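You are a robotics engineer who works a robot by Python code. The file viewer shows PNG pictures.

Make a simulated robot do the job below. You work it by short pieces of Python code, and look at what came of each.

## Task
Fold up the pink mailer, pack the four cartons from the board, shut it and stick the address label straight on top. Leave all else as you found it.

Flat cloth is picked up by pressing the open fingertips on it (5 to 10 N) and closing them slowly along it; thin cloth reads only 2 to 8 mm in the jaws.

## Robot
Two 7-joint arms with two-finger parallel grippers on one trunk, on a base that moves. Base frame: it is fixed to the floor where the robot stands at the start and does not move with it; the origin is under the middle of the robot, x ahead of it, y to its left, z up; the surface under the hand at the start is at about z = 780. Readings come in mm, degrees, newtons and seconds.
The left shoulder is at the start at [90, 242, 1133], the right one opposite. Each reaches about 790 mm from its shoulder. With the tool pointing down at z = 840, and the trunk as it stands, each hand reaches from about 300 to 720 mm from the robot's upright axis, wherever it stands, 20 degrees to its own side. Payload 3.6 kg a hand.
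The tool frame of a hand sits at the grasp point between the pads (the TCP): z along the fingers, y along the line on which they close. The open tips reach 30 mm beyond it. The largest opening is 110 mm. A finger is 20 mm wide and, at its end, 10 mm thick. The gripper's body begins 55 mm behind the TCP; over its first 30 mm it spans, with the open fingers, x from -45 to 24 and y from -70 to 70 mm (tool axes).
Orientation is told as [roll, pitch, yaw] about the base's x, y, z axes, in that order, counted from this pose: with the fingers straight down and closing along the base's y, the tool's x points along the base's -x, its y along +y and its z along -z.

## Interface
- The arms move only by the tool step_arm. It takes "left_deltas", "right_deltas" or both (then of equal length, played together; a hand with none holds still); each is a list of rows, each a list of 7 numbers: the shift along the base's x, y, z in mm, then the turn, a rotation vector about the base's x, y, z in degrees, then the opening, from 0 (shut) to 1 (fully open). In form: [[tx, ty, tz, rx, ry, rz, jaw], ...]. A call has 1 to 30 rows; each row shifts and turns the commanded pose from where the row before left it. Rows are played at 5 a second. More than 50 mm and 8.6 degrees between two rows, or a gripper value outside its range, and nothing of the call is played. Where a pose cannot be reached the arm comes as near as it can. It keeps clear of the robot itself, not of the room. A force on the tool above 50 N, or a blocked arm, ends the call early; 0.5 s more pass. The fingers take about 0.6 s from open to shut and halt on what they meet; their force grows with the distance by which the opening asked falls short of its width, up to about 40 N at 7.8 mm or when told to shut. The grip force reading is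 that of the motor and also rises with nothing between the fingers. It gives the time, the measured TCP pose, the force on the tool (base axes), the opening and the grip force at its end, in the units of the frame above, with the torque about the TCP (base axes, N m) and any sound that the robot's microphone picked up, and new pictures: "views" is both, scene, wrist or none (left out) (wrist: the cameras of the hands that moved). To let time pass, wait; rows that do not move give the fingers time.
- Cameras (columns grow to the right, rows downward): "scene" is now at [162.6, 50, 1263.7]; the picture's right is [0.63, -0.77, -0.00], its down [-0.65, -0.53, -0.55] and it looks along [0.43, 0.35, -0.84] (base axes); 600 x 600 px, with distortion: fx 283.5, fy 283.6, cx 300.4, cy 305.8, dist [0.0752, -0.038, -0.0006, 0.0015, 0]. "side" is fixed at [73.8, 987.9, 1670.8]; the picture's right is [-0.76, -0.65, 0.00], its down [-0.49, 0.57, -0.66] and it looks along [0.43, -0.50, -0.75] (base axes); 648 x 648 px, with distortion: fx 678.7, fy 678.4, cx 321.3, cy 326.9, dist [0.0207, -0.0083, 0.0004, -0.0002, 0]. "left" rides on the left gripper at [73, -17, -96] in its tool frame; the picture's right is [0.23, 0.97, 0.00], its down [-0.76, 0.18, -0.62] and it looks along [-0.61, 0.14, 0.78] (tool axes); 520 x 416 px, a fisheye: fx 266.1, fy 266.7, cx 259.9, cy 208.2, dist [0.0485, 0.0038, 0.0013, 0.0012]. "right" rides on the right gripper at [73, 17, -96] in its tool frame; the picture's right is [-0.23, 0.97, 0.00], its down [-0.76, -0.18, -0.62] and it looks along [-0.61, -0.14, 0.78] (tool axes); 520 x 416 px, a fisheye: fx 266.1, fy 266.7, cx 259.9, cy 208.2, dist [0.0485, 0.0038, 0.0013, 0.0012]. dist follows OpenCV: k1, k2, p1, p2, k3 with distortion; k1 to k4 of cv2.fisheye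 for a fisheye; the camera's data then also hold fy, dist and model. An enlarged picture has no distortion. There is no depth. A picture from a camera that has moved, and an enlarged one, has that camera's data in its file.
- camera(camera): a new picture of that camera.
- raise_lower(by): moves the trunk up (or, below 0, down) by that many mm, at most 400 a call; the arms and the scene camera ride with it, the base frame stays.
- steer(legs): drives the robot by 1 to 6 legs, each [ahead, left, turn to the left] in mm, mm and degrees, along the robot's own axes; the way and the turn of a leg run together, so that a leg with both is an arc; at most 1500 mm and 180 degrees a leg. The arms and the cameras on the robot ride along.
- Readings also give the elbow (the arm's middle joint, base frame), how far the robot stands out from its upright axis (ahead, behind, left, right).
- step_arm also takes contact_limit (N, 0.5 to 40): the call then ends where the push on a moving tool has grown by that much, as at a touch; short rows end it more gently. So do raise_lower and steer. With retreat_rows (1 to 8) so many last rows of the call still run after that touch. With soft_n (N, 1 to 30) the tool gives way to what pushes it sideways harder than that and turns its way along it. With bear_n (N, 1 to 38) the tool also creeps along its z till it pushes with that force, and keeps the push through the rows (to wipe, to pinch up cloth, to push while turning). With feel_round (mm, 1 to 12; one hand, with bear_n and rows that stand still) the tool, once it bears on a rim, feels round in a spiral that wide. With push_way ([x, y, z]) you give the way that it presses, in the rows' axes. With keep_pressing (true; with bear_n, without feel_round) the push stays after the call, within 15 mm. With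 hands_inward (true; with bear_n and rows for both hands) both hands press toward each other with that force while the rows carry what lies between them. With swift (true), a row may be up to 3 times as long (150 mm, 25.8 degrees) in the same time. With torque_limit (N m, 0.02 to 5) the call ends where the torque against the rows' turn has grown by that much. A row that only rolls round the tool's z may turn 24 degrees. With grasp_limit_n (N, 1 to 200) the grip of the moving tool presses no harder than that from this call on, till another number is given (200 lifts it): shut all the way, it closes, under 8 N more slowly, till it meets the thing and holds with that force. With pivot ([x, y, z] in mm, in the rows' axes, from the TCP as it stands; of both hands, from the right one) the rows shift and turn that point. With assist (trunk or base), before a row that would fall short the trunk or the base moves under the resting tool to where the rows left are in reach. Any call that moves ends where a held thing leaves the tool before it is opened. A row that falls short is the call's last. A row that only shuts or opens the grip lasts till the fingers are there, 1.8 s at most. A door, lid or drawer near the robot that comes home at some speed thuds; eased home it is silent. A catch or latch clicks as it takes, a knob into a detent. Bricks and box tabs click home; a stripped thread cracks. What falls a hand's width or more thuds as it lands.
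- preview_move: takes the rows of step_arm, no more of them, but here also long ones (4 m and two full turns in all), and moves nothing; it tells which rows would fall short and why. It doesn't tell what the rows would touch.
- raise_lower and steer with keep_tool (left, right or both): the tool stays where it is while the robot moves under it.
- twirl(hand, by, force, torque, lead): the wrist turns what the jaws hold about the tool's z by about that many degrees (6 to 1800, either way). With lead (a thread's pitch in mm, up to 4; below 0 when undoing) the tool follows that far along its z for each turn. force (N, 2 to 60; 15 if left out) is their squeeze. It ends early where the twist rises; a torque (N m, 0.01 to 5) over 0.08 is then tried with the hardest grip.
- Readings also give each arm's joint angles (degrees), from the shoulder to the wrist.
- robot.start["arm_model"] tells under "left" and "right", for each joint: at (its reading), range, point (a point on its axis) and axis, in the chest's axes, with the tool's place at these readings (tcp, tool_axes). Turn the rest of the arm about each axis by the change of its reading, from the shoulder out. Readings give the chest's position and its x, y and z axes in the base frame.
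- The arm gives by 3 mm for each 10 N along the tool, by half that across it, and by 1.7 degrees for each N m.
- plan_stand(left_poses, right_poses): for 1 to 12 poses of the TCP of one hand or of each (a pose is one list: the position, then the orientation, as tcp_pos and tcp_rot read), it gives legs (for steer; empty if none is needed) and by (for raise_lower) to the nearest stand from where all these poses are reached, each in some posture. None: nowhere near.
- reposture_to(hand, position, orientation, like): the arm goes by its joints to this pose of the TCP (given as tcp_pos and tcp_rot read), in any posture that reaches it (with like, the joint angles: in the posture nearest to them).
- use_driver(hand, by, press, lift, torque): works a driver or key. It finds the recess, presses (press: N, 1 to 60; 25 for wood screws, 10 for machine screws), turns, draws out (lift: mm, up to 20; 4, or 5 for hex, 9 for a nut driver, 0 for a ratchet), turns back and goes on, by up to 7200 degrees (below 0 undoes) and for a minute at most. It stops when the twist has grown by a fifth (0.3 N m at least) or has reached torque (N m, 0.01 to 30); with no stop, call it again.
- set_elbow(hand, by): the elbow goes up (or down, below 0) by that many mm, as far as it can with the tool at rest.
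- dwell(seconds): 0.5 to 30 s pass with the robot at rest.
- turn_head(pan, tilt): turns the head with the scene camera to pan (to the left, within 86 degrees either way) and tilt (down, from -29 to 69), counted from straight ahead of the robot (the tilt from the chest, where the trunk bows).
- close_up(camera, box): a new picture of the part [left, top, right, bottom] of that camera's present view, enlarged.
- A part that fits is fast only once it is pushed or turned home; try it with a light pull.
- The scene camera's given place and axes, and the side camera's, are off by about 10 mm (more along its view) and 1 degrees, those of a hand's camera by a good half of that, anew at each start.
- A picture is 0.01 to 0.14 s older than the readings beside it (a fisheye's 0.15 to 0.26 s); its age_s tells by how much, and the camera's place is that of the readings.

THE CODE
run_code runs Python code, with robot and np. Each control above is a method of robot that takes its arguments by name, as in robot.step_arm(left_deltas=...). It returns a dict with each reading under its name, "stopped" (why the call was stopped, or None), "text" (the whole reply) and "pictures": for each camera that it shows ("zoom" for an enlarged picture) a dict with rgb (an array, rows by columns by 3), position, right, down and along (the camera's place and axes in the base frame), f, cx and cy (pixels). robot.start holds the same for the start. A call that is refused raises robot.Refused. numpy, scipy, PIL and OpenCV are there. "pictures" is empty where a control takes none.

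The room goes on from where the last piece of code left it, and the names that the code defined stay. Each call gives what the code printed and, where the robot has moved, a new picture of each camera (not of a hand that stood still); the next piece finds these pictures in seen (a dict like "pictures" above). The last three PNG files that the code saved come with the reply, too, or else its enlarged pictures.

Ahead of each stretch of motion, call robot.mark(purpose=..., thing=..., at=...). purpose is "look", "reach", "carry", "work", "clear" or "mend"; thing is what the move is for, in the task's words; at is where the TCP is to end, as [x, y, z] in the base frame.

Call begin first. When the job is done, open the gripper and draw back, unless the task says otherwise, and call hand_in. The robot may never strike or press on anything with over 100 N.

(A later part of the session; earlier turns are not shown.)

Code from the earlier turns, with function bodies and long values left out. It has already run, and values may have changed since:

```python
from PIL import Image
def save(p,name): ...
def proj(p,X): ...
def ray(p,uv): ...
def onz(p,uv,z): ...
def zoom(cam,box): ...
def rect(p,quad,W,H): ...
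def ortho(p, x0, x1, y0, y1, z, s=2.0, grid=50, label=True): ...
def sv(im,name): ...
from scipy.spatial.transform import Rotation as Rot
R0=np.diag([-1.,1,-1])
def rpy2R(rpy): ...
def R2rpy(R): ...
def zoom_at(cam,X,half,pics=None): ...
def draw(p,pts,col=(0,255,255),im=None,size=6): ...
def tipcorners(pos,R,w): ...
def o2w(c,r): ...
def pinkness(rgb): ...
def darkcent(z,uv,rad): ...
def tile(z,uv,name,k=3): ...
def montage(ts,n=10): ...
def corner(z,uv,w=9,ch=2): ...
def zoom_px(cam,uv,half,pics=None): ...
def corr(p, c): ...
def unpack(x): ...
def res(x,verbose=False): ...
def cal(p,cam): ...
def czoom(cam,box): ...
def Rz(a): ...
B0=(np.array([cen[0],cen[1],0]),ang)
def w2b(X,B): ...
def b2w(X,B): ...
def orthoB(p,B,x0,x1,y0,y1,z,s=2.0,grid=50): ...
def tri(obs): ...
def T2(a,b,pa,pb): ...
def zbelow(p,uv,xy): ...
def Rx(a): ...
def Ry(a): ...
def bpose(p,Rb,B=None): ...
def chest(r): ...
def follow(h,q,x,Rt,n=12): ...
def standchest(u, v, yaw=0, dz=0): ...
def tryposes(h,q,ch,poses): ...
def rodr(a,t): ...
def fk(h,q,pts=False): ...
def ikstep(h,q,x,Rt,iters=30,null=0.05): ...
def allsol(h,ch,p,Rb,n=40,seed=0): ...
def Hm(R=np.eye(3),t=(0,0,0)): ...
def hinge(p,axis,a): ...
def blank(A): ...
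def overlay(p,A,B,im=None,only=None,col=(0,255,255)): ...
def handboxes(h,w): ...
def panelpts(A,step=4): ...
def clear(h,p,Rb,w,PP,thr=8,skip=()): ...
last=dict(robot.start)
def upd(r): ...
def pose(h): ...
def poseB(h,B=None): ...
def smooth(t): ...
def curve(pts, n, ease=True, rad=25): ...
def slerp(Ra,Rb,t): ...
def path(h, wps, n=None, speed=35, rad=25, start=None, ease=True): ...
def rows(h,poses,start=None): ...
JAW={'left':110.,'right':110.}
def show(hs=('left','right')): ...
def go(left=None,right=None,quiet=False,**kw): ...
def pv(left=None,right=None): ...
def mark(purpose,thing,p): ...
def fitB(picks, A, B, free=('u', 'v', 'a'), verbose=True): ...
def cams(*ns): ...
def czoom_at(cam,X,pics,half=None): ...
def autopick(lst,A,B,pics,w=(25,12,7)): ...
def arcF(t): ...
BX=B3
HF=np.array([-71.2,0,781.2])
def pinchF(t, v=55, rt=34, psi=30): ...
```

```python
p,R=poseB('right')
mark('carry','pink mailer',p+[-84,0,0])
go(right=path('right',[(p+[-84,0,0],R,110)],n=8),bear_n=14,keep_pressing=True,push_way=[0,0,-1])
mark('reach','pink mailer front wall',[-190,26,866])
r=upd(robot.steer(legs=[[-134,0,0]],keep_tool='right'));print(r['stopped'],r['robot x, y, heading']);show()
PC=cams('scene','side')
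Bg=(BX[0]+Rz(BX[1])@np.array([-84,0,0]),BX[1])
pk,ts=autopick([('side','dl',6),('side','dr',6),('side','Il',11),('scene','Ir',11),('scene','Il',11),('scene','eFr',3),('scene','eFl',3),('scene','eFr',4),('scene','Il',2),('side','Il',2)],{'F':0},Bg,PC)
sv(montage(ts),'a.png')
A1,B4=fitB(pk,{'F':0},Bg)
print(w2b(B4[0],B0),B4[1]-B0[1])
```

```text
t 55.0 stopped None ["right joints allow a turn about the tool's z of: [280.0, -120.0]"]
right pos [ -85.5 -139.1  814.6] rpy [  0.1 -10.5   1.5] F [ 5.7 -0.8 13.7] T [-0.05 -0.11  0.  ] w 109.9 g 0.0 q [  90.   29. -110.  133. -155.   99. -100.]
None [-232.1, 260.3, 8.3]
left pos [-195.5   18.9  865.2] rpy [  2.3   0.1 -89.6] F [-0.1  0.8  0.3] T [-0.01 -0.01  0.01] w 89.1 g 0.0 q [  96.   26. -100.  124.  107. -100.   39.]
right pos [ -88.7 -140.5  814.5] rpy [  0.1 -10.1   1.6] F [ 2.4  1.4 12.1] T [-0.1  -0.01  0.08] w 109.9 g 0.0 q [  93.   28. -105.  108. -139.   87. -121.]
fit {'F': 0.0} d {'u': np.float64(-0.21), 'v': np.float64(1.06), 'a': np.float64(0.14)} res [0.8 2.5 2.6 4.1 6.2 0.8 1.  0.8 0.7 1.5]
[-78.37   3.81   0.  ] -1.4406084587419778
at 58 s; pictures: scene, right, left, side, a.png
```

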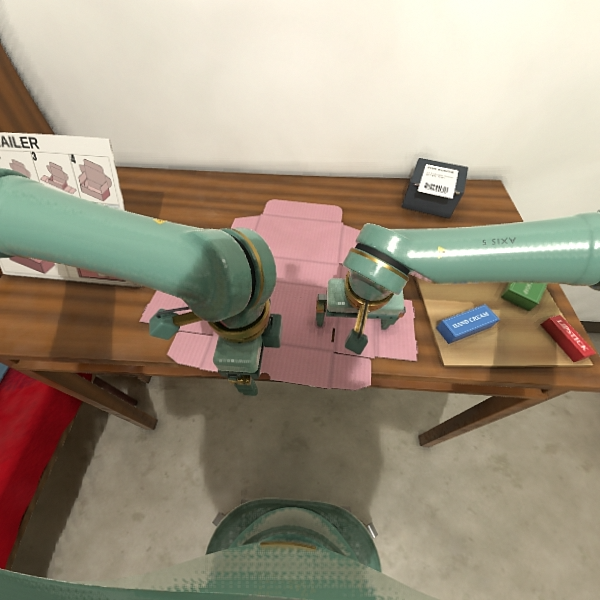

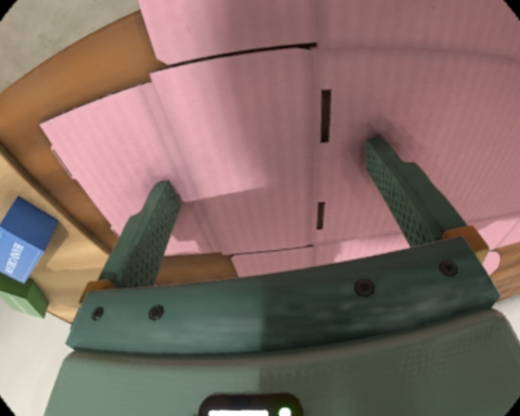

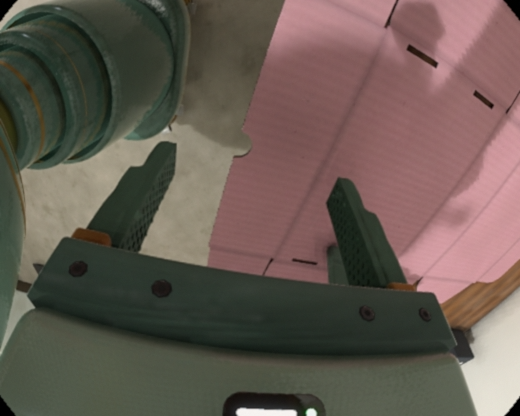

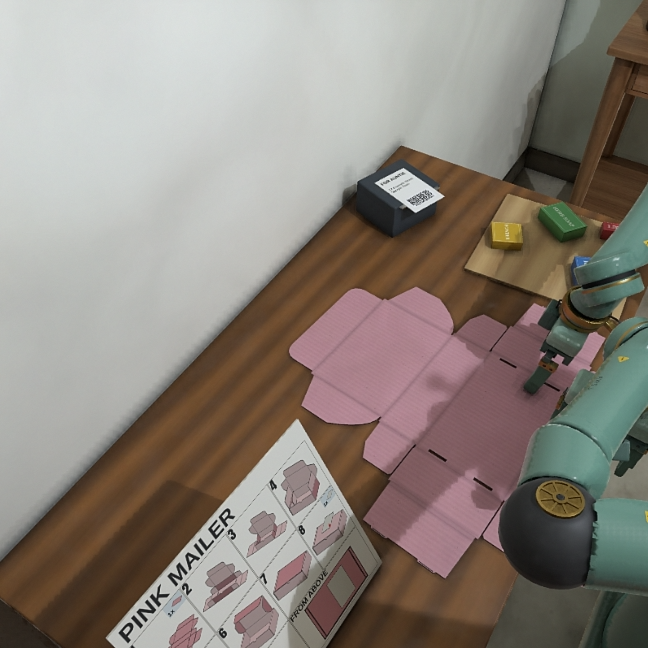

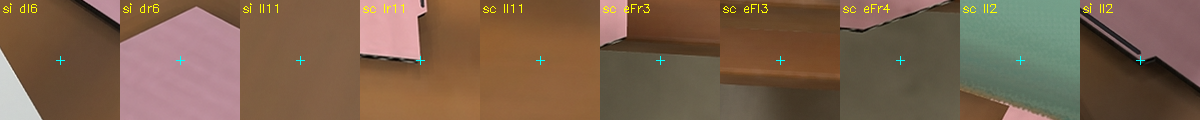

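```python
sp=PC['side']
_,Bg=fitB([(sp,(302,405),'dl',6),(sp,(417,287),'dr',6),(sp,(445,577),'Il',11),(sp,(363,521),'Il',2)],{},Bg)
pk,ts=autopick([('side','dl',6),('side','dr',6),('side','Il',11),('scene','Ir',11),('scene','Il',11),('scene','eFr',3),('scene','eFl',3),('scene','eFr',4),('side','eBl',3),('side','Il',2)],{'F':0},Bg,PC,w=(12,7))
sv(montage(ts),'a.png')
A1,B4=fitB(pk,{'F':0},Bg,free=('u','v','a','F'))
print(w2b(B4[0],B0),B4[1]-B0[1]);BX=B4;show()
for v in(0,45,80):print(v,w2b(b2w(np.array([-139.2,v,0]),B4),B0))
```

```text
fit {} d {'u': np.float64(17.71), 'v': np.float64(-0.34), 'a': np.float64(-4.24)} res [0.6 0.8 2.3 2. ]
fit {'F': 0.3} d {'u': np.float64(1.04), 'v': np.float64(0.25), 'a': np.float64(0.1), 'F': np.float64(0.31)} res [0.4 0.5 0.3 0.7 0.4 0.3 0.1 0.9 0.3 0.2]
[-59.45   2.05   0.  ] -5.712417231859784
left pos [-131.3    9.6  865.2] rpy [  2.3   0.1 -85.4] F [-0.2  0.8  0.3] T [-0.01 -0.01  0.01] w 89.1 g 0.0 q [  96.   26. -100.  124.  107. -100.   39.]
right pos [ -13.3 -141.7  814.5] rpy [  0.1 -10.1   5.8] F [ 2.3  1.6 12.1] T [-0.1  -0.02  0.08] w 109.9 g 0.0 q [  93.   28. -105.  108. -139.   87. -121.]
0 [-197.95   15.91    0.  ]
45 [-193.47   60.69    0.  ]
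80 [-189.99   95.51    0.  ]
at 58 s; pictures: a.png
```

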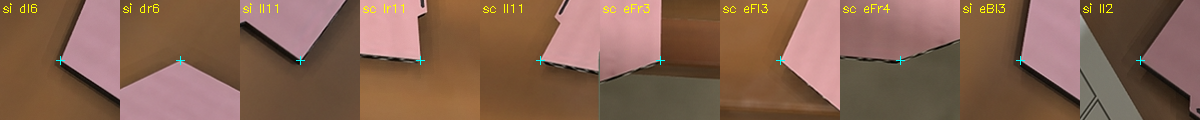

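```python
p,R=poseB('right')
mark('carry','pink mailer',p+[-10,0,0])
go(right=[(p,R,110)]+path('right',[(p+[-10,0,0],Rz(7.5)@R,110)],n=8),bear_n=22,keep_pressing=True,push_way=[0,0,-1])
PC=cams('scene','side')
Image.fromarray(overlay(czoom('side',[260,270,600,610]),{},BX)).save('a.png')
```

```text
t 60.5 stopped None ["right joints allow a turn about the tool's z of: [320.0, -70.0]"]
right pos [ -21.  -141.5  813.4] rpy [  0.2 -10.8  11.9] F [ 7.1  0.8 21.6] T [-0.14 -0.22 -0.38] w 109.7 g 0.0 q [  93.   29. -106.  110. -140.   85. -124.]
at 61 s; pictures: scene, right, side, a.png
```

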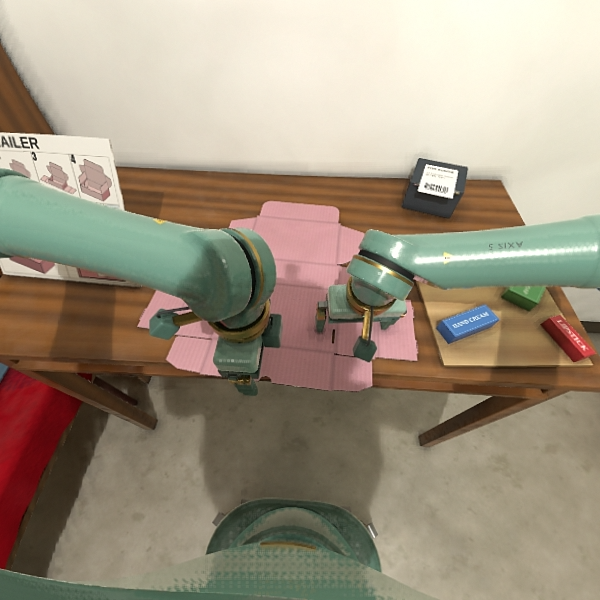

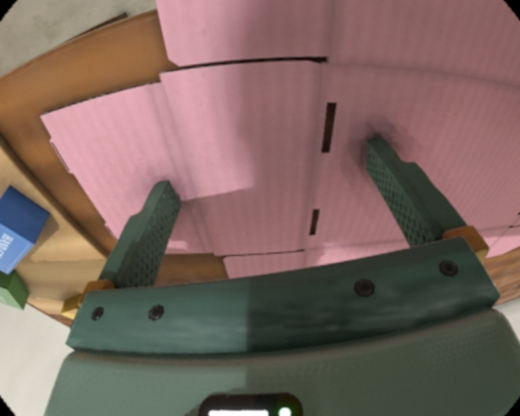

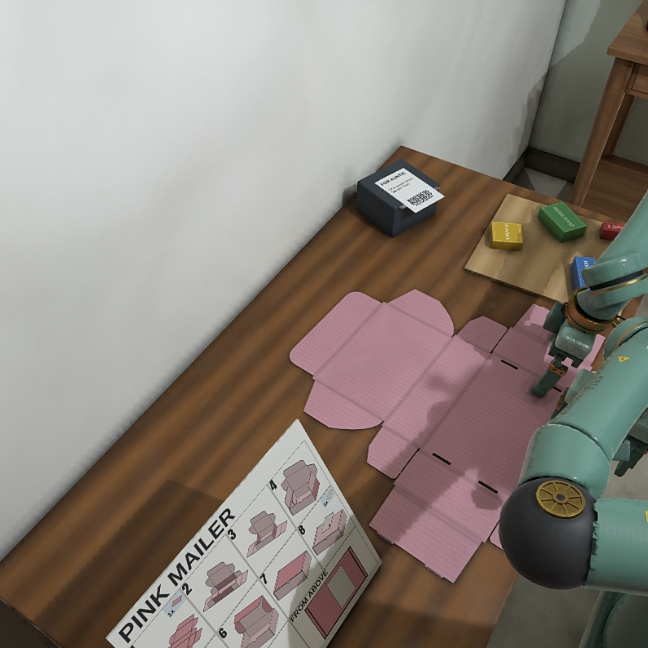

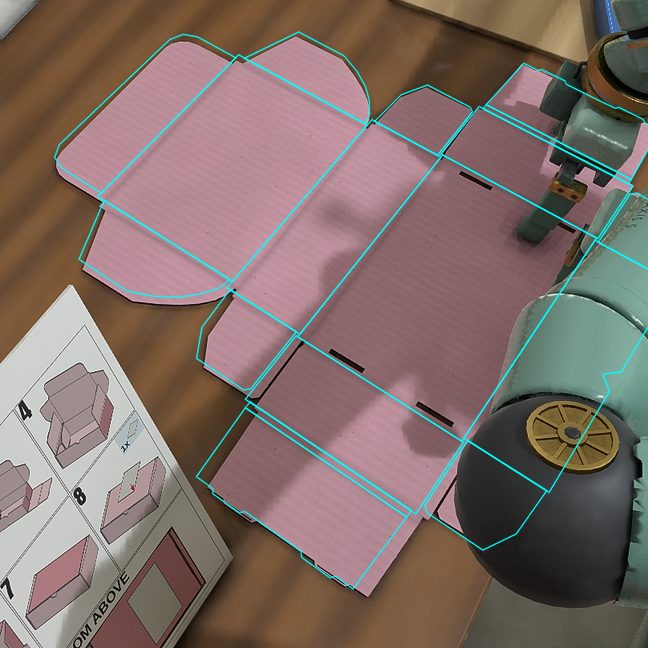

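```python
sp=PC['side']
_,Bg=fitB([(sp,(305,411),'dl',6),(sp,(415,289),'dr',6),(sp,(454,583),'Il',11),(sp,(370,526),'Il',2)],{},BX)
pk,ts=autopick([('side','dl',6),('side','dr',6),('side','Il',11),('scene','Ir',11),('scene','Il',11),('scene','eFr',3),('scene','eFl',3),('scene','eFr',4),('side','eBl',3),('side','Il',2)],{'F':0},Bg,PC,w=(12,7))
sv(montage(ts),'a.png')
A1,B5=fitB(pk,{'F':0},Bg,free=('u','v','a','F'))
print(w2b(B5[0],B0),B5[1]-B0[1]);BX=B5;show()
for v in(-45,0,45,80):print(v,w2b(b2w(np.array([-139.2,v,0]),BX),B0))
rb=w2b(np.array(last['robot x, y, heading'][:2]+[0]),BX);print('robot in box frame',rb,last['robot x, y, heading'][2]-BX[1])
```

```text
fit {} d {'u': np.float64(-6.18), 'v': np.float64(-0.59), 'a': np.float64(1.49)} res [1.5 0.6 0.9 0.6]
fit {'F': 0.0} d {'u': np.float64(0.8), 'v': np.float64(0.84), 'a': np.float64(-0.17), 'F': np.float64(0.0)} res [0.4 0.6 0.4 0.7 0.3 0.4 0.3 0.8 0.3 0.2]
[-64.8    2.86   0.  ] -4.397032235973878
left pos [-125.9   11.9  865.3] rpy [  2.3   0.1 -86.7] F [-0.4  0.2  0.2] T [-0.01  0.   -0.01] w 89.1 g 0.1 q [  96.   26. -100.  124.  107. -100.   39.]
right pos [ -18.8 -141.4  813.4] rpy [  0.2 -10.8  10.6] F [ 7.2  0.6 21.6] T [-0.15 -0.22 -0.38] w 109.7 g 0.0 q [  93.   29. -106.  110. -140.   85. -124.]
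-45 [-207.04  -31.33    0.  ]
0 [-203.59   13.53    0.  ]
45 [-200.14   58.4     0.  ]
80 [-197.45   93.3     0.  ]
robot in box frame [-486.83  -82.38    0.  ] 4.264050932074211
at 61 s; pictures: a.png
```

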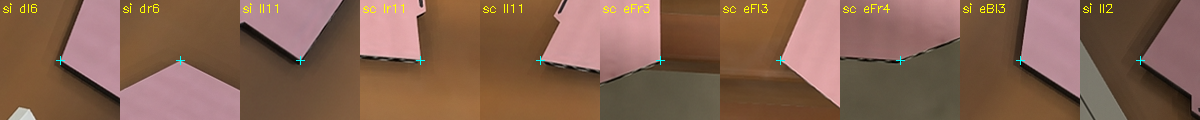

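```python
o=np.array([-19,0,0]);VF=30;PSI=35
def pf(t,rt,w,o=np.zeros(3),psi=None,v=None):
    p,R=pinchF(t,v=VF if v is None else v,rt=rt,psi=PSI if psi is None else psi);return (p+o,R,w)
pl=path('left',[pf(62,60,110,o),pf(42,58,100,o),pf(22,68,66,o)],n=12,rad=15)
p,R=poseB('right');pr=path('right',[(p+[-25,0,0],R,110)],n=len(pl))
print(len(pl));pv(left=pl,right=pr)
PPf={k:v+o for k,v in panelpts({}).items()}
for a in pl: print(a[0].round(0),round(a[2]),clear('left',*a,PPf,thr=14))
```

```text
22
preview 22 every row is in reach
[-126.   14.  865.] 89 []
[-126.   17.  864.] 91 []
[-127.   20.  863.] 93 []
[-127.   24.  862.] 96 []
[-128.   28.  861.] 98 []
[-128.   32.  860.] 101 []
[-129.   37.  858.] 104 []
[-131.   41.  856.] 108 []
[-133.   45.  853.] 109 []
[-137.   47.  850.] 107 [('F', 'tip-', 13.1)]
[-140.   47.  846.] 105 [('F', 'tip-', 9.1)]
[-144.   47.  843.] 103 [('F', 'tip-', 6.0)]
[-148.   47.  839.] 102 [('F', 'tip-', 5.0)]
[-152.   47.  836.] 100 [('F', 'tip-', 6.4)]
[-156.   47.  833.] 94 [('F', 'tip-', 6.8)]
[-160.   47.  830.] 89 [('F', 'tip-', 7.2)]
[-163.   47.  827.] 84 [('F', 'tip-', 7.6)]
[-166.   47.  824.] 79 [('F', 'tip-', 8.1)]
[-169.   47.  822.] 75 [('F', 'tip-', 8.4)]
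[-172.   47.  819.] 72 [('F', 'tip-', 8.7)]
[-174.   47.  817.] 69 [('F', 'tip-', 8.9)]
[-176.   47.  816.] 66 [('F', 'tip-', 9.0)]
at 61 s; pictures: scene, side
```

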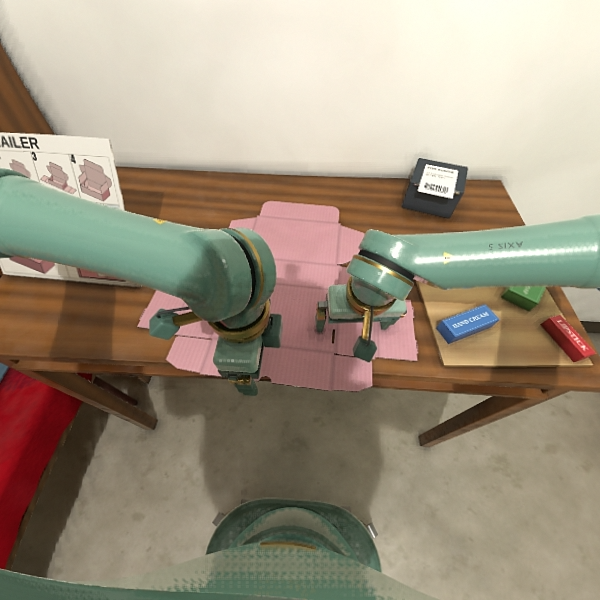

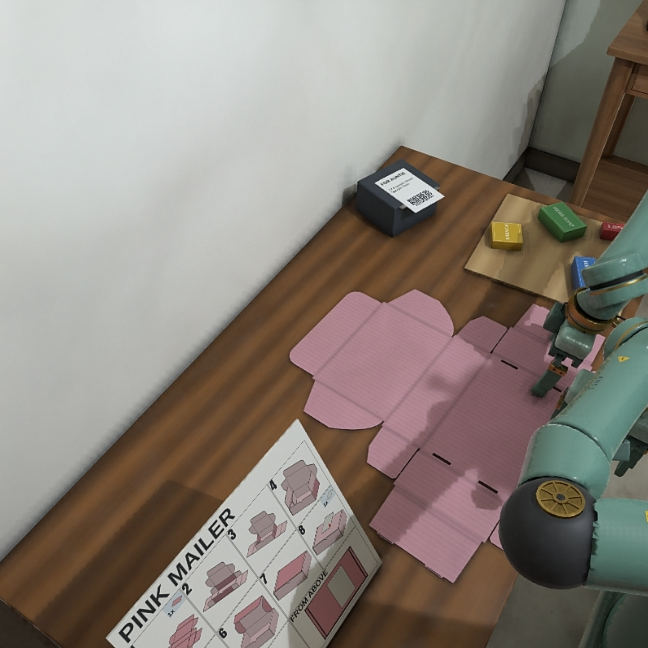

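```python
def path(h,wps,n=None,speed=35,rad=25,start=None,ease=True,kw=5.0):
    p0,Rb0=poseB(h);w0=JAW[h]
    W=[start or (p0,Rb0,w0)]+[(np.array(p,float),R,w) for p,R,w in wps]
    pts=[np.array(w[0],float) for w in W];D=[pts[0]];I=[0.]
    for i in range(1,len(pts)-1):
        a,b,c=pts[i-1:i+2];la,lc=np.linalg.norm(b-a)+1e-6,np.linalg.norm(c-b)+1e-6;rr=rad[i-1] if hasattr(rad,'__len__') else rad;r_=min(rr,la*.5,lc*.5)
        q0=b+(a-b)*r_/la;q2=b+(c-b)*r_/lc
        for t in np.linspace(0,1,11):
            D.append((1-t)**2*q0+2*t*(1-t)*b+t*t*q2);I.append((i-r_/la)*(1-t)+(i+r_/lc)*t)
    D.append(pts[-1]);I.append(len(pts)-1.);D=np.array(D);I=np.array(I)
    angs=np.r_[0,np.cumsum([np.degrees(Rot.from_matrix(W[i+1][1]@W[i][1].T).magnitude()) for i in range(len(W)-1)])]
    da=np.diff(np.interp(I,np.arange(len(W)),angs))
    s=np.r_[0,np.cumsum(np.maximum(np.linalg.norm(np.diff(D,axis=0),axis=1),kw*da)+1e-6)]
    n0=n or max(2,int(np.ceil(s[-1]/speed)))
    while True:
        t=np.arange(1,n0+1)/n0;t=(0.5*t+0.5*smooth(t)) if ease else t
        out=[]
        for ss in t*s[-1]:
            p=np.array([np.interp(ss,s,D[:,k]) for k in range(3)]);i=np.interp(ss,s,I)
            k=min(int(i),len(W)-2);tt=i-k
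            out.append((p,slerp(W[k][1],W[k+1][1],tt),W[k][2]*(1-tt)+W[k+1][2]*tt))
        seq=[W[0]]+out
        if n0>=90 or all(np.linalg.norm(a[0]-b[0])<48 and np.degrees(Rot.from_matrix(b[1]@a[1].T).magnitude())<8.3 for a,b in zip(seq,seq[1:])): return out
        n0+=1
pl=path('left',[pf(62,64,110,o),pf(42,64,100,o),pf(22,72,66,o)],n=14,rad=15)
p,R=poseB('right');pr=path('right',[(p+[-25,0,0],R,110)],n=len(pl)-4)
print(len(pl));pv(left=pl,right=pr)
mark('reach','pink mailer front wall',pl[-1][0])
go(left=pl,right=pr,grasp_limit_n=200)
PC=cams('scene','side')
```

```text
14
preview 14 left hand would fall short: row 9 (row 9: joint 4 at its end (1 is at the shoulder); short by 6.0 mm and 4.0 degrees; another posture of the arm reaches the last pose; with assist the robot looks for a place from which the rows are in reach)
t 62.7 stopped None ['left hand out of reach, approached as far as the arm can: row 9 (row 9: joint 4 at its end (1 is at the shoulder); short by 6.0 mm and 4.0 degrees)', "left joints allow a turn about the tool's z of: [230.0, -230.0]", "right joints allow a turn about the tool's z of: [310.0, -80.0]"]
left pos [-142.2   46.5  850. ] rpy [  42.9  -27.4 -112.9] F [ 0.3 -0.3  0.4] T [-0.01 -0.02  0.01] w 103.7 g 0.0 q [ 59.  62. -89. 144.  29. -52.   7.]
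right pos [ -41.8 -141.2  812.9] rpy [  0.2 -11.   11.7] F [ 7.6  0.6 21.8] T [-0.09 -0.19  0.07] w 109.7 g 0.1 q [  93.   29. -107.  115. -142.   86. -121.]
at 63 s; pictures: scene, right, left, side
```

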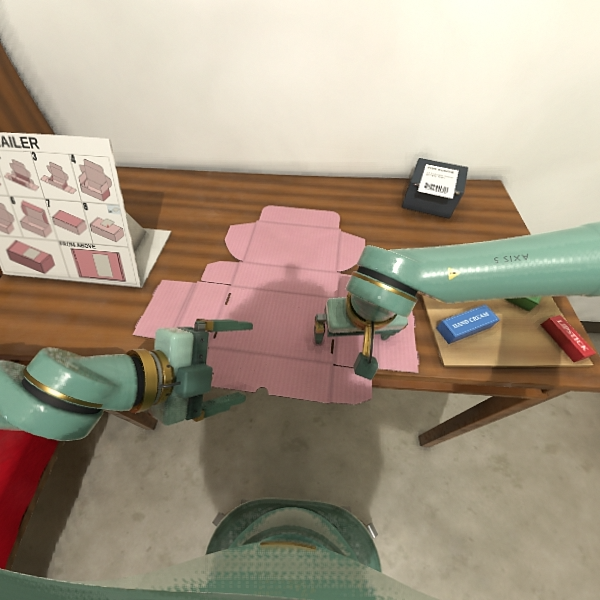

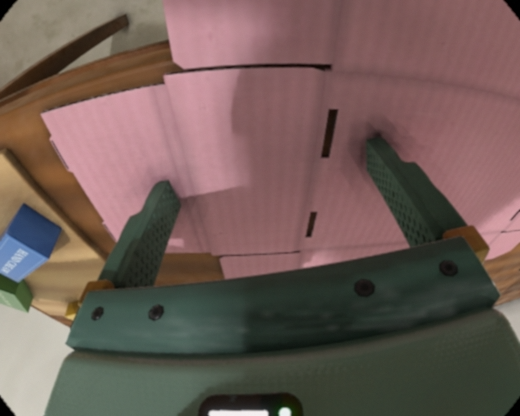

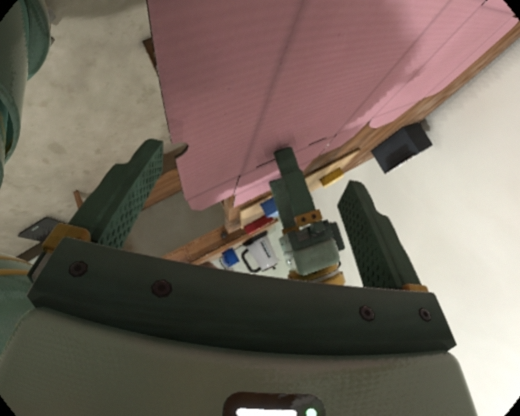

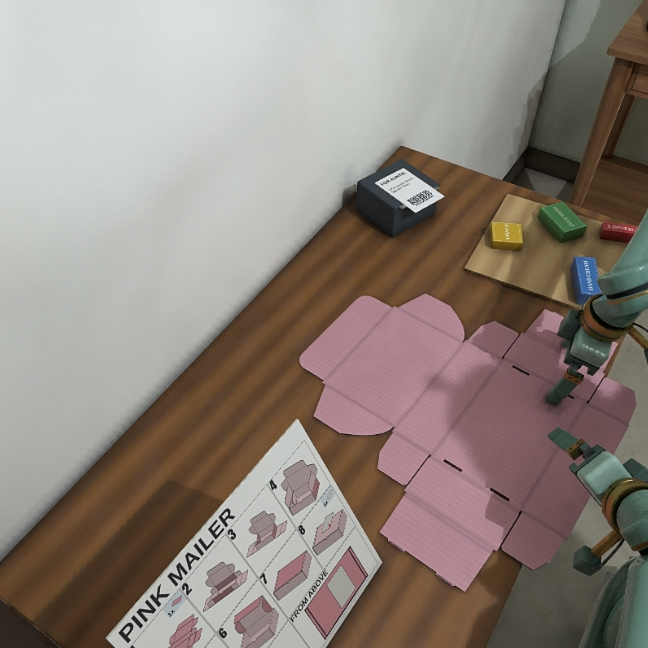

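```python
sp=PC['side']
_,Bg=fitB([(sp,(314,415),'dl',6),(sp,(425,293),'dr',6),(sp,(465,591),'Il',11),(sp,(380,533),'Il',2)],{},BX)
pk,ts=autopick([('side','dl',6),('side','dr',6),('side','Il',11),('scene','Ir',11),('scene','Il',2),('scene','eFr',3),('side','eFl',3),('scene','eFr',4),('side','eBl',3),('side','Il',2)],{'F':0},Bg,PC,w=(12,7))
sv(montage(ts),'a.png')
A1,B6=fitB(pk,{'F':0},Bg,free=('u','v','a','F'))
print(w2b(B6[0],B0),B6[1]-B0[1]);BX=B6;JAW['left']=last['left_width'];show()
for v in(-45,0,30,80):print(v,w2b(b2w(np.array([-139.2,v,0]),BX),B0))
def tableclear(h,p,Rb,w):
    best=1e9
    for bn,(lo,hi) in handboxes(h,w).items():
        g=np.stack(np.meshgrid(*[np.linspace(lo[k],hi[k],8) for k in range(3)]),-1).reshape(-1,3)
        X=w2b(b2w(np.array(p)+g@(Rb@R0).T,BX),B0)
        d=np.stack([-176.5-X[:,0],X[:,2]-780.2],1);dist=(np.linalg.norm(np.maximum(d,0),axis=1)+np.minimum(d.max(1),0)).min()
        if dist<best:best,nm=dist,bn
    return round(best,1),nm
PPf=panelpts({})
pl=path('left',[pf(38,56,100,psi=38),pf(22,48,70),pf(18,35,50)],n=8,rad=10)
pv(left=pl)
for a in pl: print(a[0].round(0),round(a[2]),clear('left',*a,PPf,thr=14),tableclear('left',*a))
for w in (40,30,20,10,2.3):print(w,tableclear('left',*pf(18,35,w)))
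```

```text
fit {} d {'u': np.float64(-18.85), 'v': np.float64(-0.73), 'a': np.float64(-0.32)} res [1.6 0.5 0.5 1.4]
fit {'F': 0.0} d {'u': np.float64(-0.59), 'v': np.float64(0.99), 'a': np.float64(-0.18), 'F': np.float64(0.03)} res [0.4 0.7 0.2 0.7 0.3 0.2 0.1 0.7 0.2 0.1]
[-84.15   4.62   0.  ] -4.896907455909531
left pos [-123.2   45.1  850. ] rpy [  42.9  -27.4 -112.4] F [ 0.3 -0.3  0.4] T [-0.01 -0.02  0.01] w 103.7 g 0.0 q [ 59.  62. -89. 144.  29. -52.   7.]
right pos [ -21.1 -141.6  812.9] rpy [  0.2 -11.   12.2] F [ 7.6  0.6 21.8] T [-0.09 -0.19  0.07] w 109.7 g 0.1 q [  93.   29. -107.  115. -142.   86. -121.]
-45 [-226.68  -28.34    0.  ]
0 [-222.84   16.5     0.  ]
30 [-220.28   46.39    0.  ]
80 [-216.01   96.21    0.  ]
preview 8 every row is in reach
[-125.   46.  846.] 103 [('F', 'tip-', 9.3)] (np.float64(50.1), 'tip-')
[-128.   47.  841.] 102 [('F', 'tip-', 4.7)] (np.float64(47.9), 'tip-')
[-132.   48.  834.] 101 [('F', 'tip-', 6.7)] (np.float64(45.9), 'tip-')
[-134.   48.  827.] 95 [('F', 'tip-', 9.0), ('F', 'fin-', 12.5)] (np.float64(41.6), 'tip-')
[-136.   48.  819.] 85 [('F', 'tip-', 9.3), ('F', 'fin-', 9.8)] (np.float64(35.5), 'tip-')
[-137.   47.  813.] 76 [('F', 'tip-', 9.5), ('F', 'fin-', 9.5)] (np.float64(30.0), 'tip-')
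[-136.   47.  807.] 65 [('F', 'tip-', 8.7), ('F', 'fin-', 8.7)] (np.float64(23.0), 'tip-')
[-128.   47.  800.] 50 [('F', 'tip-', 7.3), ('F', 'fin-', 5.5)] (np.float64(10.8), 'tip-')
40 (np.float64(9.2), 'tip-')
30 (np.float64(7.7), 'tip-')
20 (np.float64(6.2), 'tip-')
10 (np.float64(6.0), 'tip-')
2.3 (np.float64(6.0), 'tip-')
at 63 s; pictures: scene, side, a.png
```

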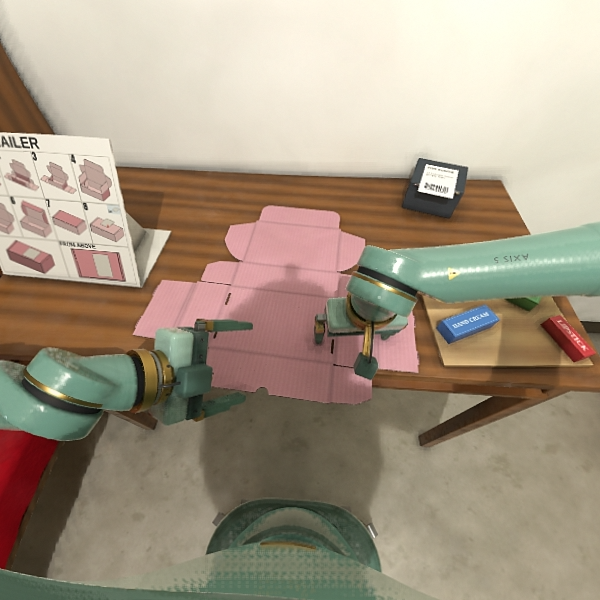

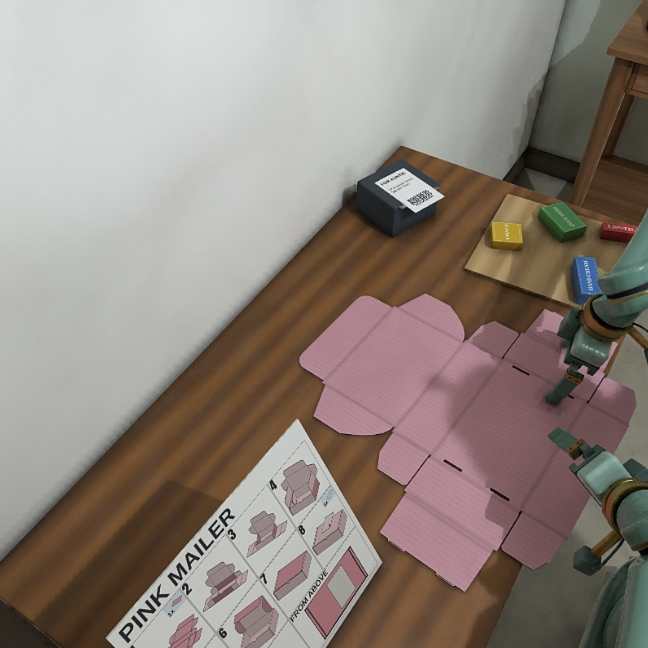

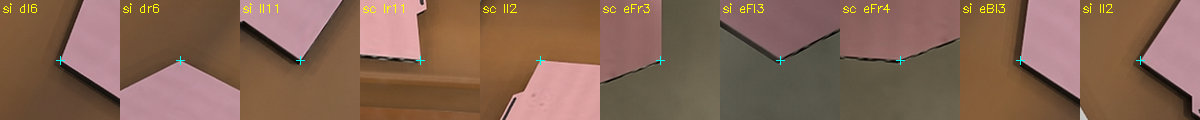

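```python
_go=go
def go(left=None,right=None,check=True,**kw):
    if check:
        d={}
        if left is not None: d['left_deltas']=rows('left',left)[:30]
        if right is not None: d['right_deltas']=rows('right',right)[:30]
        n=max(len(v) for v in d.values())
        for k,v in d.items():
            while len(v)<n: v.append([0,0,0,0,0,0,v[-1][6]])
        t=robot.preview_move(**d)['text']
        if 'every row is in reach' not in t: raise RuntimeError(t)
    return _go(left=left,right=right,**kw)
pl=path('left',[pf(38,58,100,psi=38),pf(22,48,70),pf(18,33,46)],n=8,rad=10)
mark('reach','pink mailer front wall',pl[-1][0])
go(left=pl)
p,R=poseB('left')
mark('work','pink mailer front wall',p)
go(left=[(p,R,w) for w in(30,15,0,0,0,0,0)]);show(['right'])
```

```text
t 64.9 stopped None ["left joints allow a turn about the tool's z of: [230.0, -310.0]"]
left pos [-126.4   48.7  798.3] rpy [  74.8  -10.1 -123.3] F [ 0.3 -0.9  0. ] T [-0.   -0.03  0.  ] w 45.8 g 0.1 q [ 27.  57. -81. 128. -51. -42.  27.]
t 67.1 stopped None ["left joints allow a turn about the tool's z of: [230.0, -310.0]"]
left pos [-125.5   49.3  798. ] rpy [  75.2  -10.  -123.7] F [-3.7  1.1  1.3] T [-0.01 -0.16  0.1 ] w 2.6 g 39.8 q [ 27.  57. -81. 128. -52. -41.  28.]
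right pos [ -21.5 -141.8  812.8] rpy [  0.1 -10.9  11.9] F [ 7.   0.9 21.8] T [-0.15 -0.16 -0.1 ] w 109.6 g 0.1 q [  93.   29. -107.  115. -142.   86. -121.]
at 67 s; pictures: scene, left, side
```

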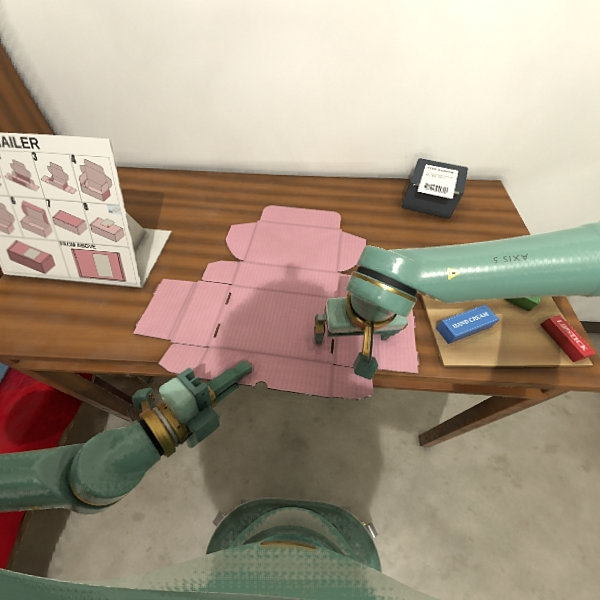

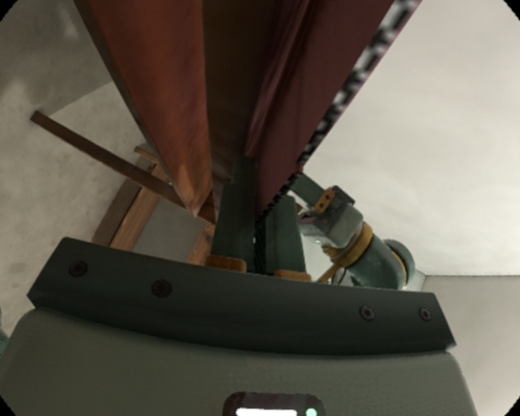

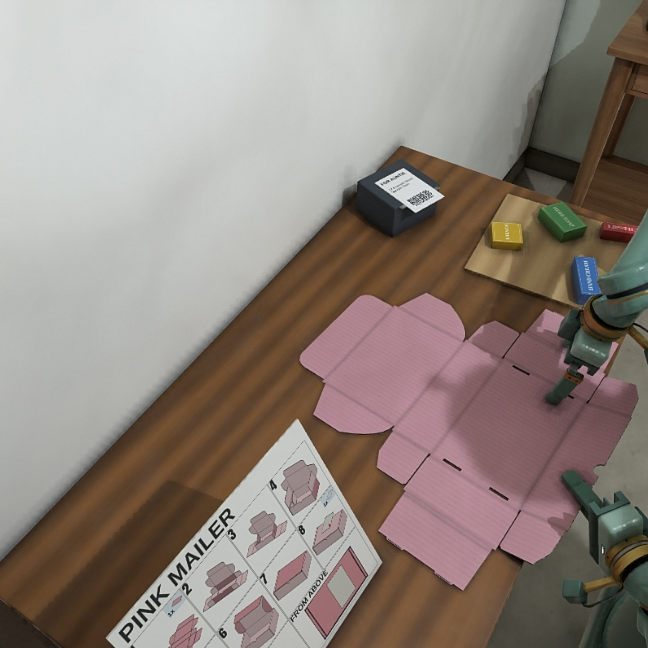

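```python
def about(p,R,c,Q): return c+Q@(p-c),Q@R
def moment(h,c,axis):
    Q=Rz(BX[1]);F_=Q.T@np.array(last[h+'_ft_force']);T_=Q.T@np.array(last[h+'_wrist_torque']);p,_=poseB(h)
    return round(float((T_+np.cross((p-c)/1000,F_))@np.array(axis)),3)
pA,RA=poseB('left');pA=(pA+np.array([-126.4,48.7,798.3]))/2;tA=17.5
def fw(t,w=0): return (*about(pA,RA,HF,Ry(t-tA)),w)
def gofw(ts,t0,w=0,**kw):
    d=rows('left',[fw(t,w) for t in ts],start=fw(t0))
    t=robot.preview_move(left_deltas=d)['text']
    if 'every row' not in t: raise RuntimeError(t)
    r=upd(robot.step_arm(left_deltas=d,**kw));print(r['stopped'],[l for l in r['text'].split('\n') if 'sound' in l or 'heard' in l]);show();print('M',moment('left',HF,(0,1,0)));return r
mark('work','pink mailer front wall',fw(112)[0])
ts=list(np.linspace(tA,90,11)[1:]);gofw(ts+[90]*3,tA)
gofw([97,105,112,112,112,112],90)
```

```text
None []
left pos [-71.   48.7 841.1] rpy [ -0.7 -35.  -90. ] F [-1.7  0.8 -0.3] T [-0.27 -0.12 -0.16] w 2.6 g 40.4 q [ 85.  50. -98. 118. 105. -54. -20.]
right pos [ -22.9 -141.6  813.4] rpy [  0.1 -10.7  11.8] F [ 4.4  0.9 20.9] T [-0.17 -0.11 -0.18] w 109.6 g 0.1 q [  93.   29. -107.  115. -142.   87. -121.]
M -0.223
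None []
left pos [-50.3  48.6 837.6] rpy [-25.6 -32.3 -76. ] F [-8.9  0.5  5.6] T [ 0.03 -0.75 -0.1 ] w 2.7 g 40.2 q [ 86.  42. -98.  99. 137. -72. -25.]
right pos [ -22.4 -141.6  813.3] rpy [ 0.1 -9.5 11.1] F [ 8.   3.3 20.6] T [-0.28  0.68 -0.5 ] w 109.7 g 0.0 q [  93.   29. -106.  114. -140.   87. -121.]
M -1.371
at 71 s; pictures: scene, left, side
```

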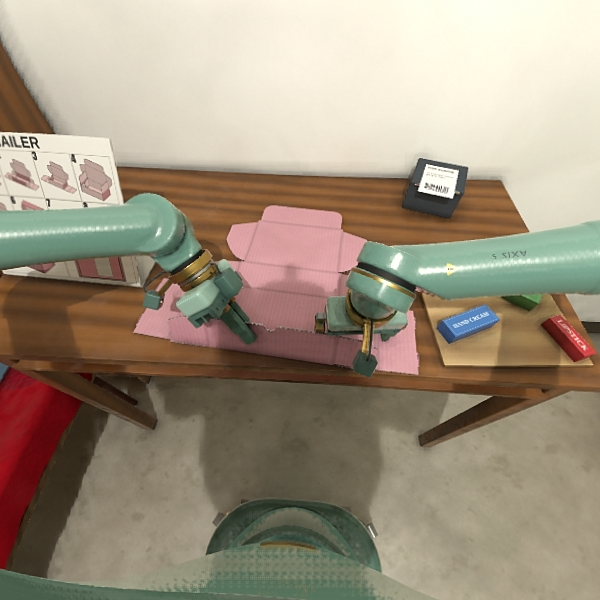

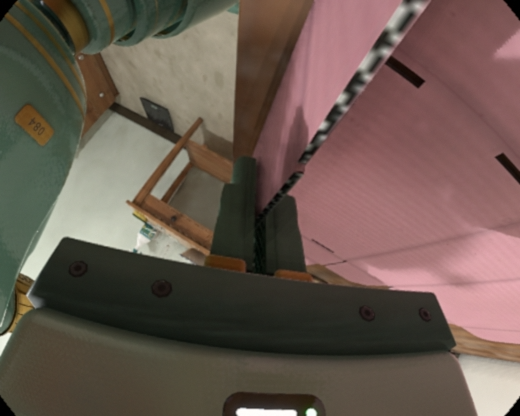

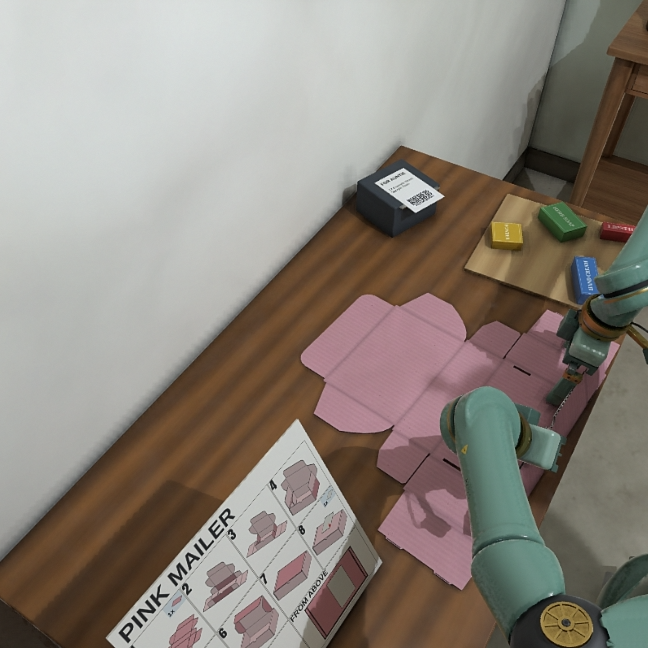

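```python
def Rpush(az,el,rho): return Rz(-az)@Rx(90-el)@Rz(rho)
def tipp(tip,Rb,w): return (np.array(tip,float)-30*(Rb@R0)[:,2],Rb,w)
def rolled(PP,ang,c=np.array([0,258,781.]),pitch=0):
    Q=Rx(ang)@Ry(pitch);return {k:(v-c)@Q.T+c for k,v in PP.items()}
PP112=panelpts({'F':112});PP90=panelpts({'F':90})
p,R=poseB('right');print(clear('right',p,R,110,PP112,thr=5))
Rp=Rpush(15,14,-75);d=(Rp@R0)[:,2];print(d,(Rp@R0)[:,0])
tipI=np.array([212,-116,836.]);pre=tipp(tipI-62*d,Rp,0)
pr=path('right',[(p+[20,0,14],R,110),(p+[55,-10,75],slerp(R,Rp,0.12),90),((120,-205,900),slerp(R,Rp,0.65),30),pre],rad=20)
print(len(pr));pv(right=pr)
for a in pr: print(a[0].round(0),round(a[2]),clear('right',*a,PP112,thr=10),tableclear('right',*a))
for ang,pi in((-10,0),(-13,0),(-13,4)):
    print(ang,pi,'pre',clear('right',*pre,rolled(PP90,ang,pitch=pi),thr=25),'in',clear('right',*tipp(tipI,Rp,0),rolled(PP90,ang,pitch=pi),thr=15))
pv(right=[pre,tipp(tipI,Rp,0)])
```

```text
[('base', 'tip+', -0.5), ('F', 'fin+', -5.5), ('Mr', 'tip-', 3.1), ('Ir', 'tip-', -0.4)]
[ 0.25  0.94 -0.24] [-0.19  0.29  0.94]
20
preview 20 every row is in reach
[  -8. -142.  824.] 110 [('F', 'fin+', 9.9)] (np.float64(12.6), 'tip-')
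[   4. -143.  838.] 107 [] (np.float64(24.3), 'tip-')
[  16. -147.  860.] 99 [] (np.float64(42.9), 'tip-')
[  33. -153.  883.] 92 [] (np.float64(63.8), 'tip-')
[  42. -158.  889.] 85 [] (np.float64(67.2), 'tip-')
[  49. -162.  891.] 78 [] (np.float64(66.7), 'tip-')
[  59. -168.  892.] 72 [] (np.float64(66.3), 'tip-')
[  70. -174.  893.] 64 [] (np.float64(67.0), 'tip-')
[  80. -181.  895.] 57 [] (np.float64(68.7), 'tip-')
[  91. -187.  896.] 50 [] (np.float64(71.5), 'tip-')
[ 102. -194.  898.] 42 [] (np.float64(75.1), 'tip-')
[ 112. -199.  898.] 35 [] (np.float64(78.4), 'tip-')
[ 122. -203.  896.] 28 [] (np.float64(79.8), 'tip-')
[ 135. -204.  891.] 23 [] (np.float64(77.1), 'tip-')
[ 147. -204.  884.] 18 [] (np.float64(73.2), 'tip-')
[ 158. -203.  877.] 14 [] (np.float64(64.4), 'body')
[ 167. -203.  871.] 9 [] (np.float64(55.5), 'body')
[ 176. -203.  866.] 6 [] (np.float64(48.1), 'body')
[ 183. -202.  862.] 3 [] (np.float64(42.2), 'body')
[ 189. -202.  858.] 0 [] (np.float64(37.8), 'body')
-10 0 pre [('dr', 'tip+', 16.0), ('dr', 'tip-', 16.3)] in [('L', 'tip+', 14.2), ('L', 'tip-', 12.6), ('eBr', 'rail', 9.6), ('dr', 'tip+', -0.2), ('dr', 'fin+', -3.9), ('dr', 'tip-', 1.7), ('dr', 'fin-', -1.1)]
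-13 0 pre [] in []
-13 4 pre [('dr', 'tip+', 16.5), ('dr', 'tip-', 17.2)] in [('eBr', 'rail', 13.5), ('dr', 'tip+', 5.0), ('dr', 'fin+', 2.6), ('dr', 'tip-', 7.7), ('dr', 'fin-', 6.6)]
preview 2 every row is in reach
at 71 s; pictures: scene, side
```

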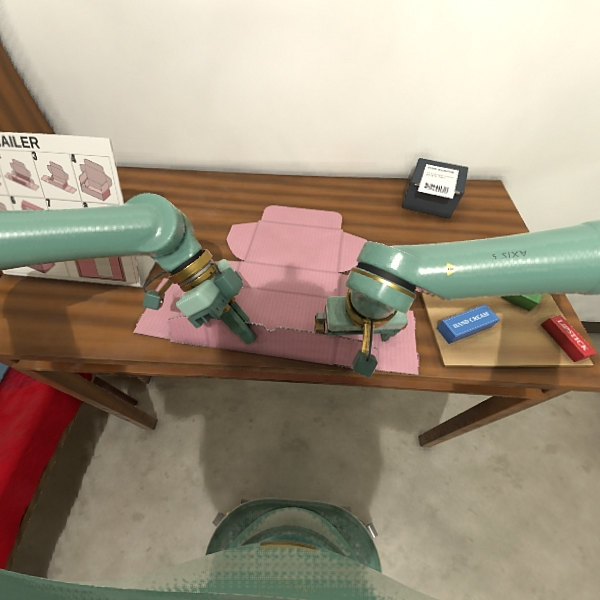

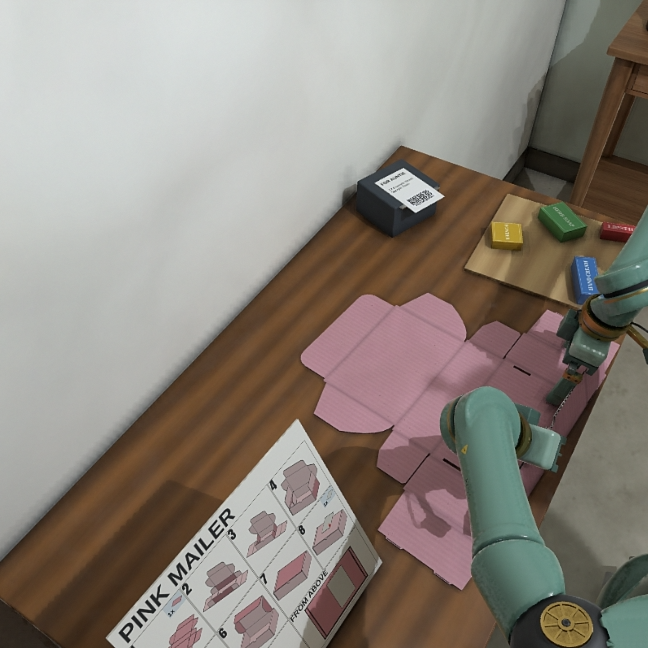

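```python
pre=tipp(tipI-70*d,Rp,0)
pr=path('right',[(p+[4,0,14],R,110),(p+[22,0,36],R,110),(p+[58,-10,76],slerp(R,Rp,0.15),90),((120,-208,900),slerp(R,Rp,0.65),30),pre],rad=20)
mark('reach','pink mailer lid',pre[0])
go(right=pr)
upd(robot.dwell(seconds=0.6));show(['left']);print('M112',moment('left',HF,(0,1,0)))
mark('work','pink mailer front wall',fw(92)[0])
gofw([107,102,102,102,102],112)
gofw([97,92,92,92,92],102)
```

```text
t 75.5 stopped None ["right joints allow a turn about the tool's z of: [340.0, -50.0]"]
right pos [ 185.1 -210.1  851. ] rpy [ 46.8  68.3 -56.1] F [ 0.4 -0.1 -0.4] T [0.   0.02 0.03] w 0.2 g 31.6 q [  60.   35.  -55.   58.  -59.   62. -126.]
left pos [-48.2  47.6 835.5] rpy [-26.8 -32.1 -75.1] F [-0.3 -0.3  4.7] T [-0.19 -0.09 -0.09] w 2.9 g 40.2 q [ 86.  41. -98.  98. 138. -72. -25.]
M112 -0.214
None []
left pos [-58.3  47.9 839.1] rpy [-15.1 -34.3 -81.4] F [ 1.1 -0.5  3.3] T [-0.03 -0.11 -0.01] w 2.9 g 40.2 q [ 86.  46. -97. 108. 124. -63. -24.]
right pos [ 184.8 -210.4  850.9] rpy [ 47.6  68.7 -55.3] F [-0.5  0.2 -0.2] T [0.03 0.02 0.01] w 0.2 g 30.5 q [  59.   35.  -55.   58.  -59.   63. -126.]
M -0.089
None []
left pos [-67.1  47.2 840.3] rpy [ -3.1 -35.2 -88.1] F [ 0.4 -0.2  4.1] T [-0.2  -0.11  0.01] w 2.9 g 39.7 q [ 85.  50. -97. 117. 108. -56. -20.]
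right pos [ 184.8 -210.4  850.9] rpy [ 47.6  68.7 -55.3] F [-0.9 -0.6  0. ] T [ 0.01 -0.03  0.  ] w 0.2 g 31.1 q [  59.   35.  -55.   58.  -59.   63. -126.]
M -0.102
at 78 s; pictures: scene, right, left, side
```

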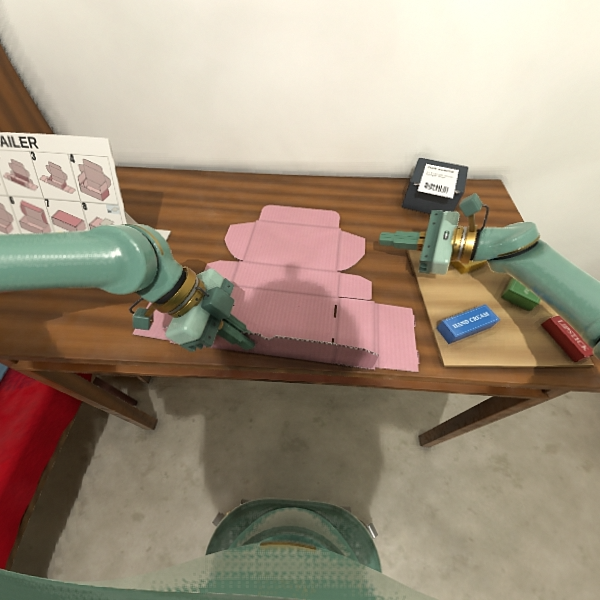

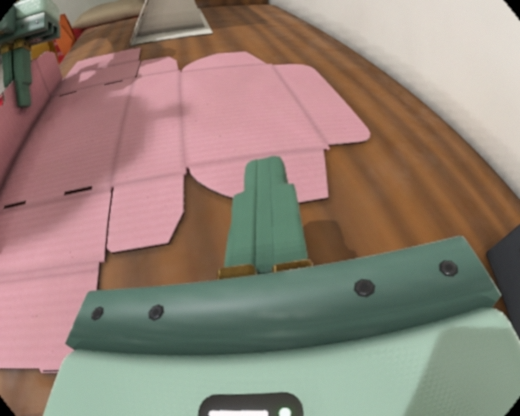

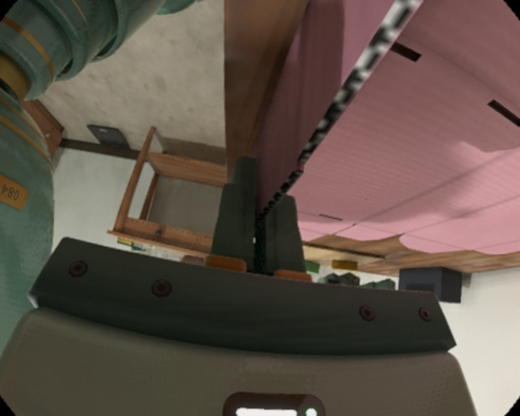

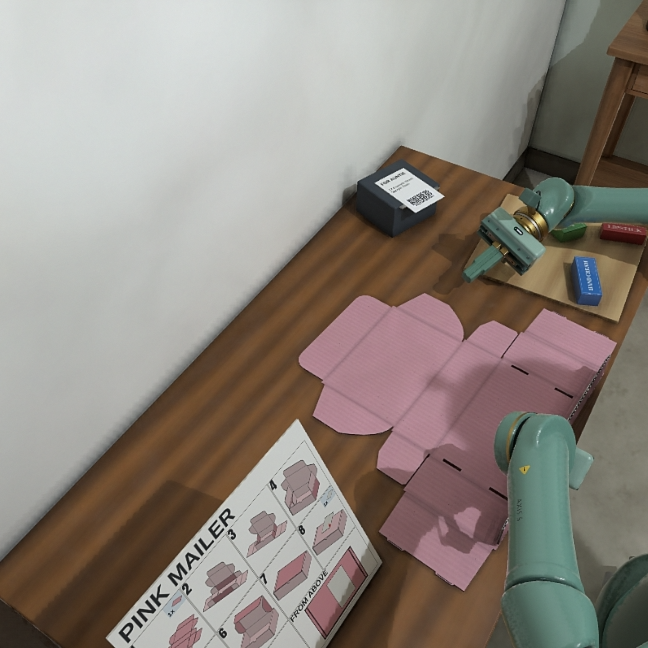

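```python
for t in (125,130,135,140,145):
    a=fw(t,2.6);print(t,clear('left',*a,panelpts({'F':t}),thr=25,skip=('F','eFl')))
d_=rows('left',[fw(t) for t in (100,108,116,124,132,138,144)],start=fw(92));print(robot.preview_move(left_deltas=d_)['text'])
PC=cams('scene','side')
a=czoom('scene',[120,190,430,400]);sv(overlay(a,{'F':92},BX),'a.png')
```

```text
125 [('base', 'tip+', 14.3), ('base', 'tip-', 21.7)]
130 [('base', 'tip+', 12.2), ('base', 'fin+', 22.2), ('base', 'tip-', 20.3)]
135 [('base', 'rail', 18.4), ('base', 'tip+', 9.9), ('base', 'fin+', 18.6), ('base', 'tip-', 18.9), ('Sl', 'rail', 23.9)]
140 [('base', 'rail', 9.4), ('base', 'body', 15.9), ('base', 'tip+', 7.5), ('base', 'fin+', 14.7), ('base', 'tip-', 17.2), ('Sl', 'rail', 17.1), ('Sl', 'body', 16.3)]
145 [('base', 'rail', 0.7), ('base', 'body', 6.6), ('base', 'tip+', 5.1), ('base', 'fin+', 10.9), ('base', 'tip-', 15.4), ('B', 'rail', 20.5), ('B', 'body', 24.5), ('Sl', 'rail', 9.5), ('Sl', 'body', 7.5)]
every row is in reach
at 78 s; pictures: scene, side, a.png
```

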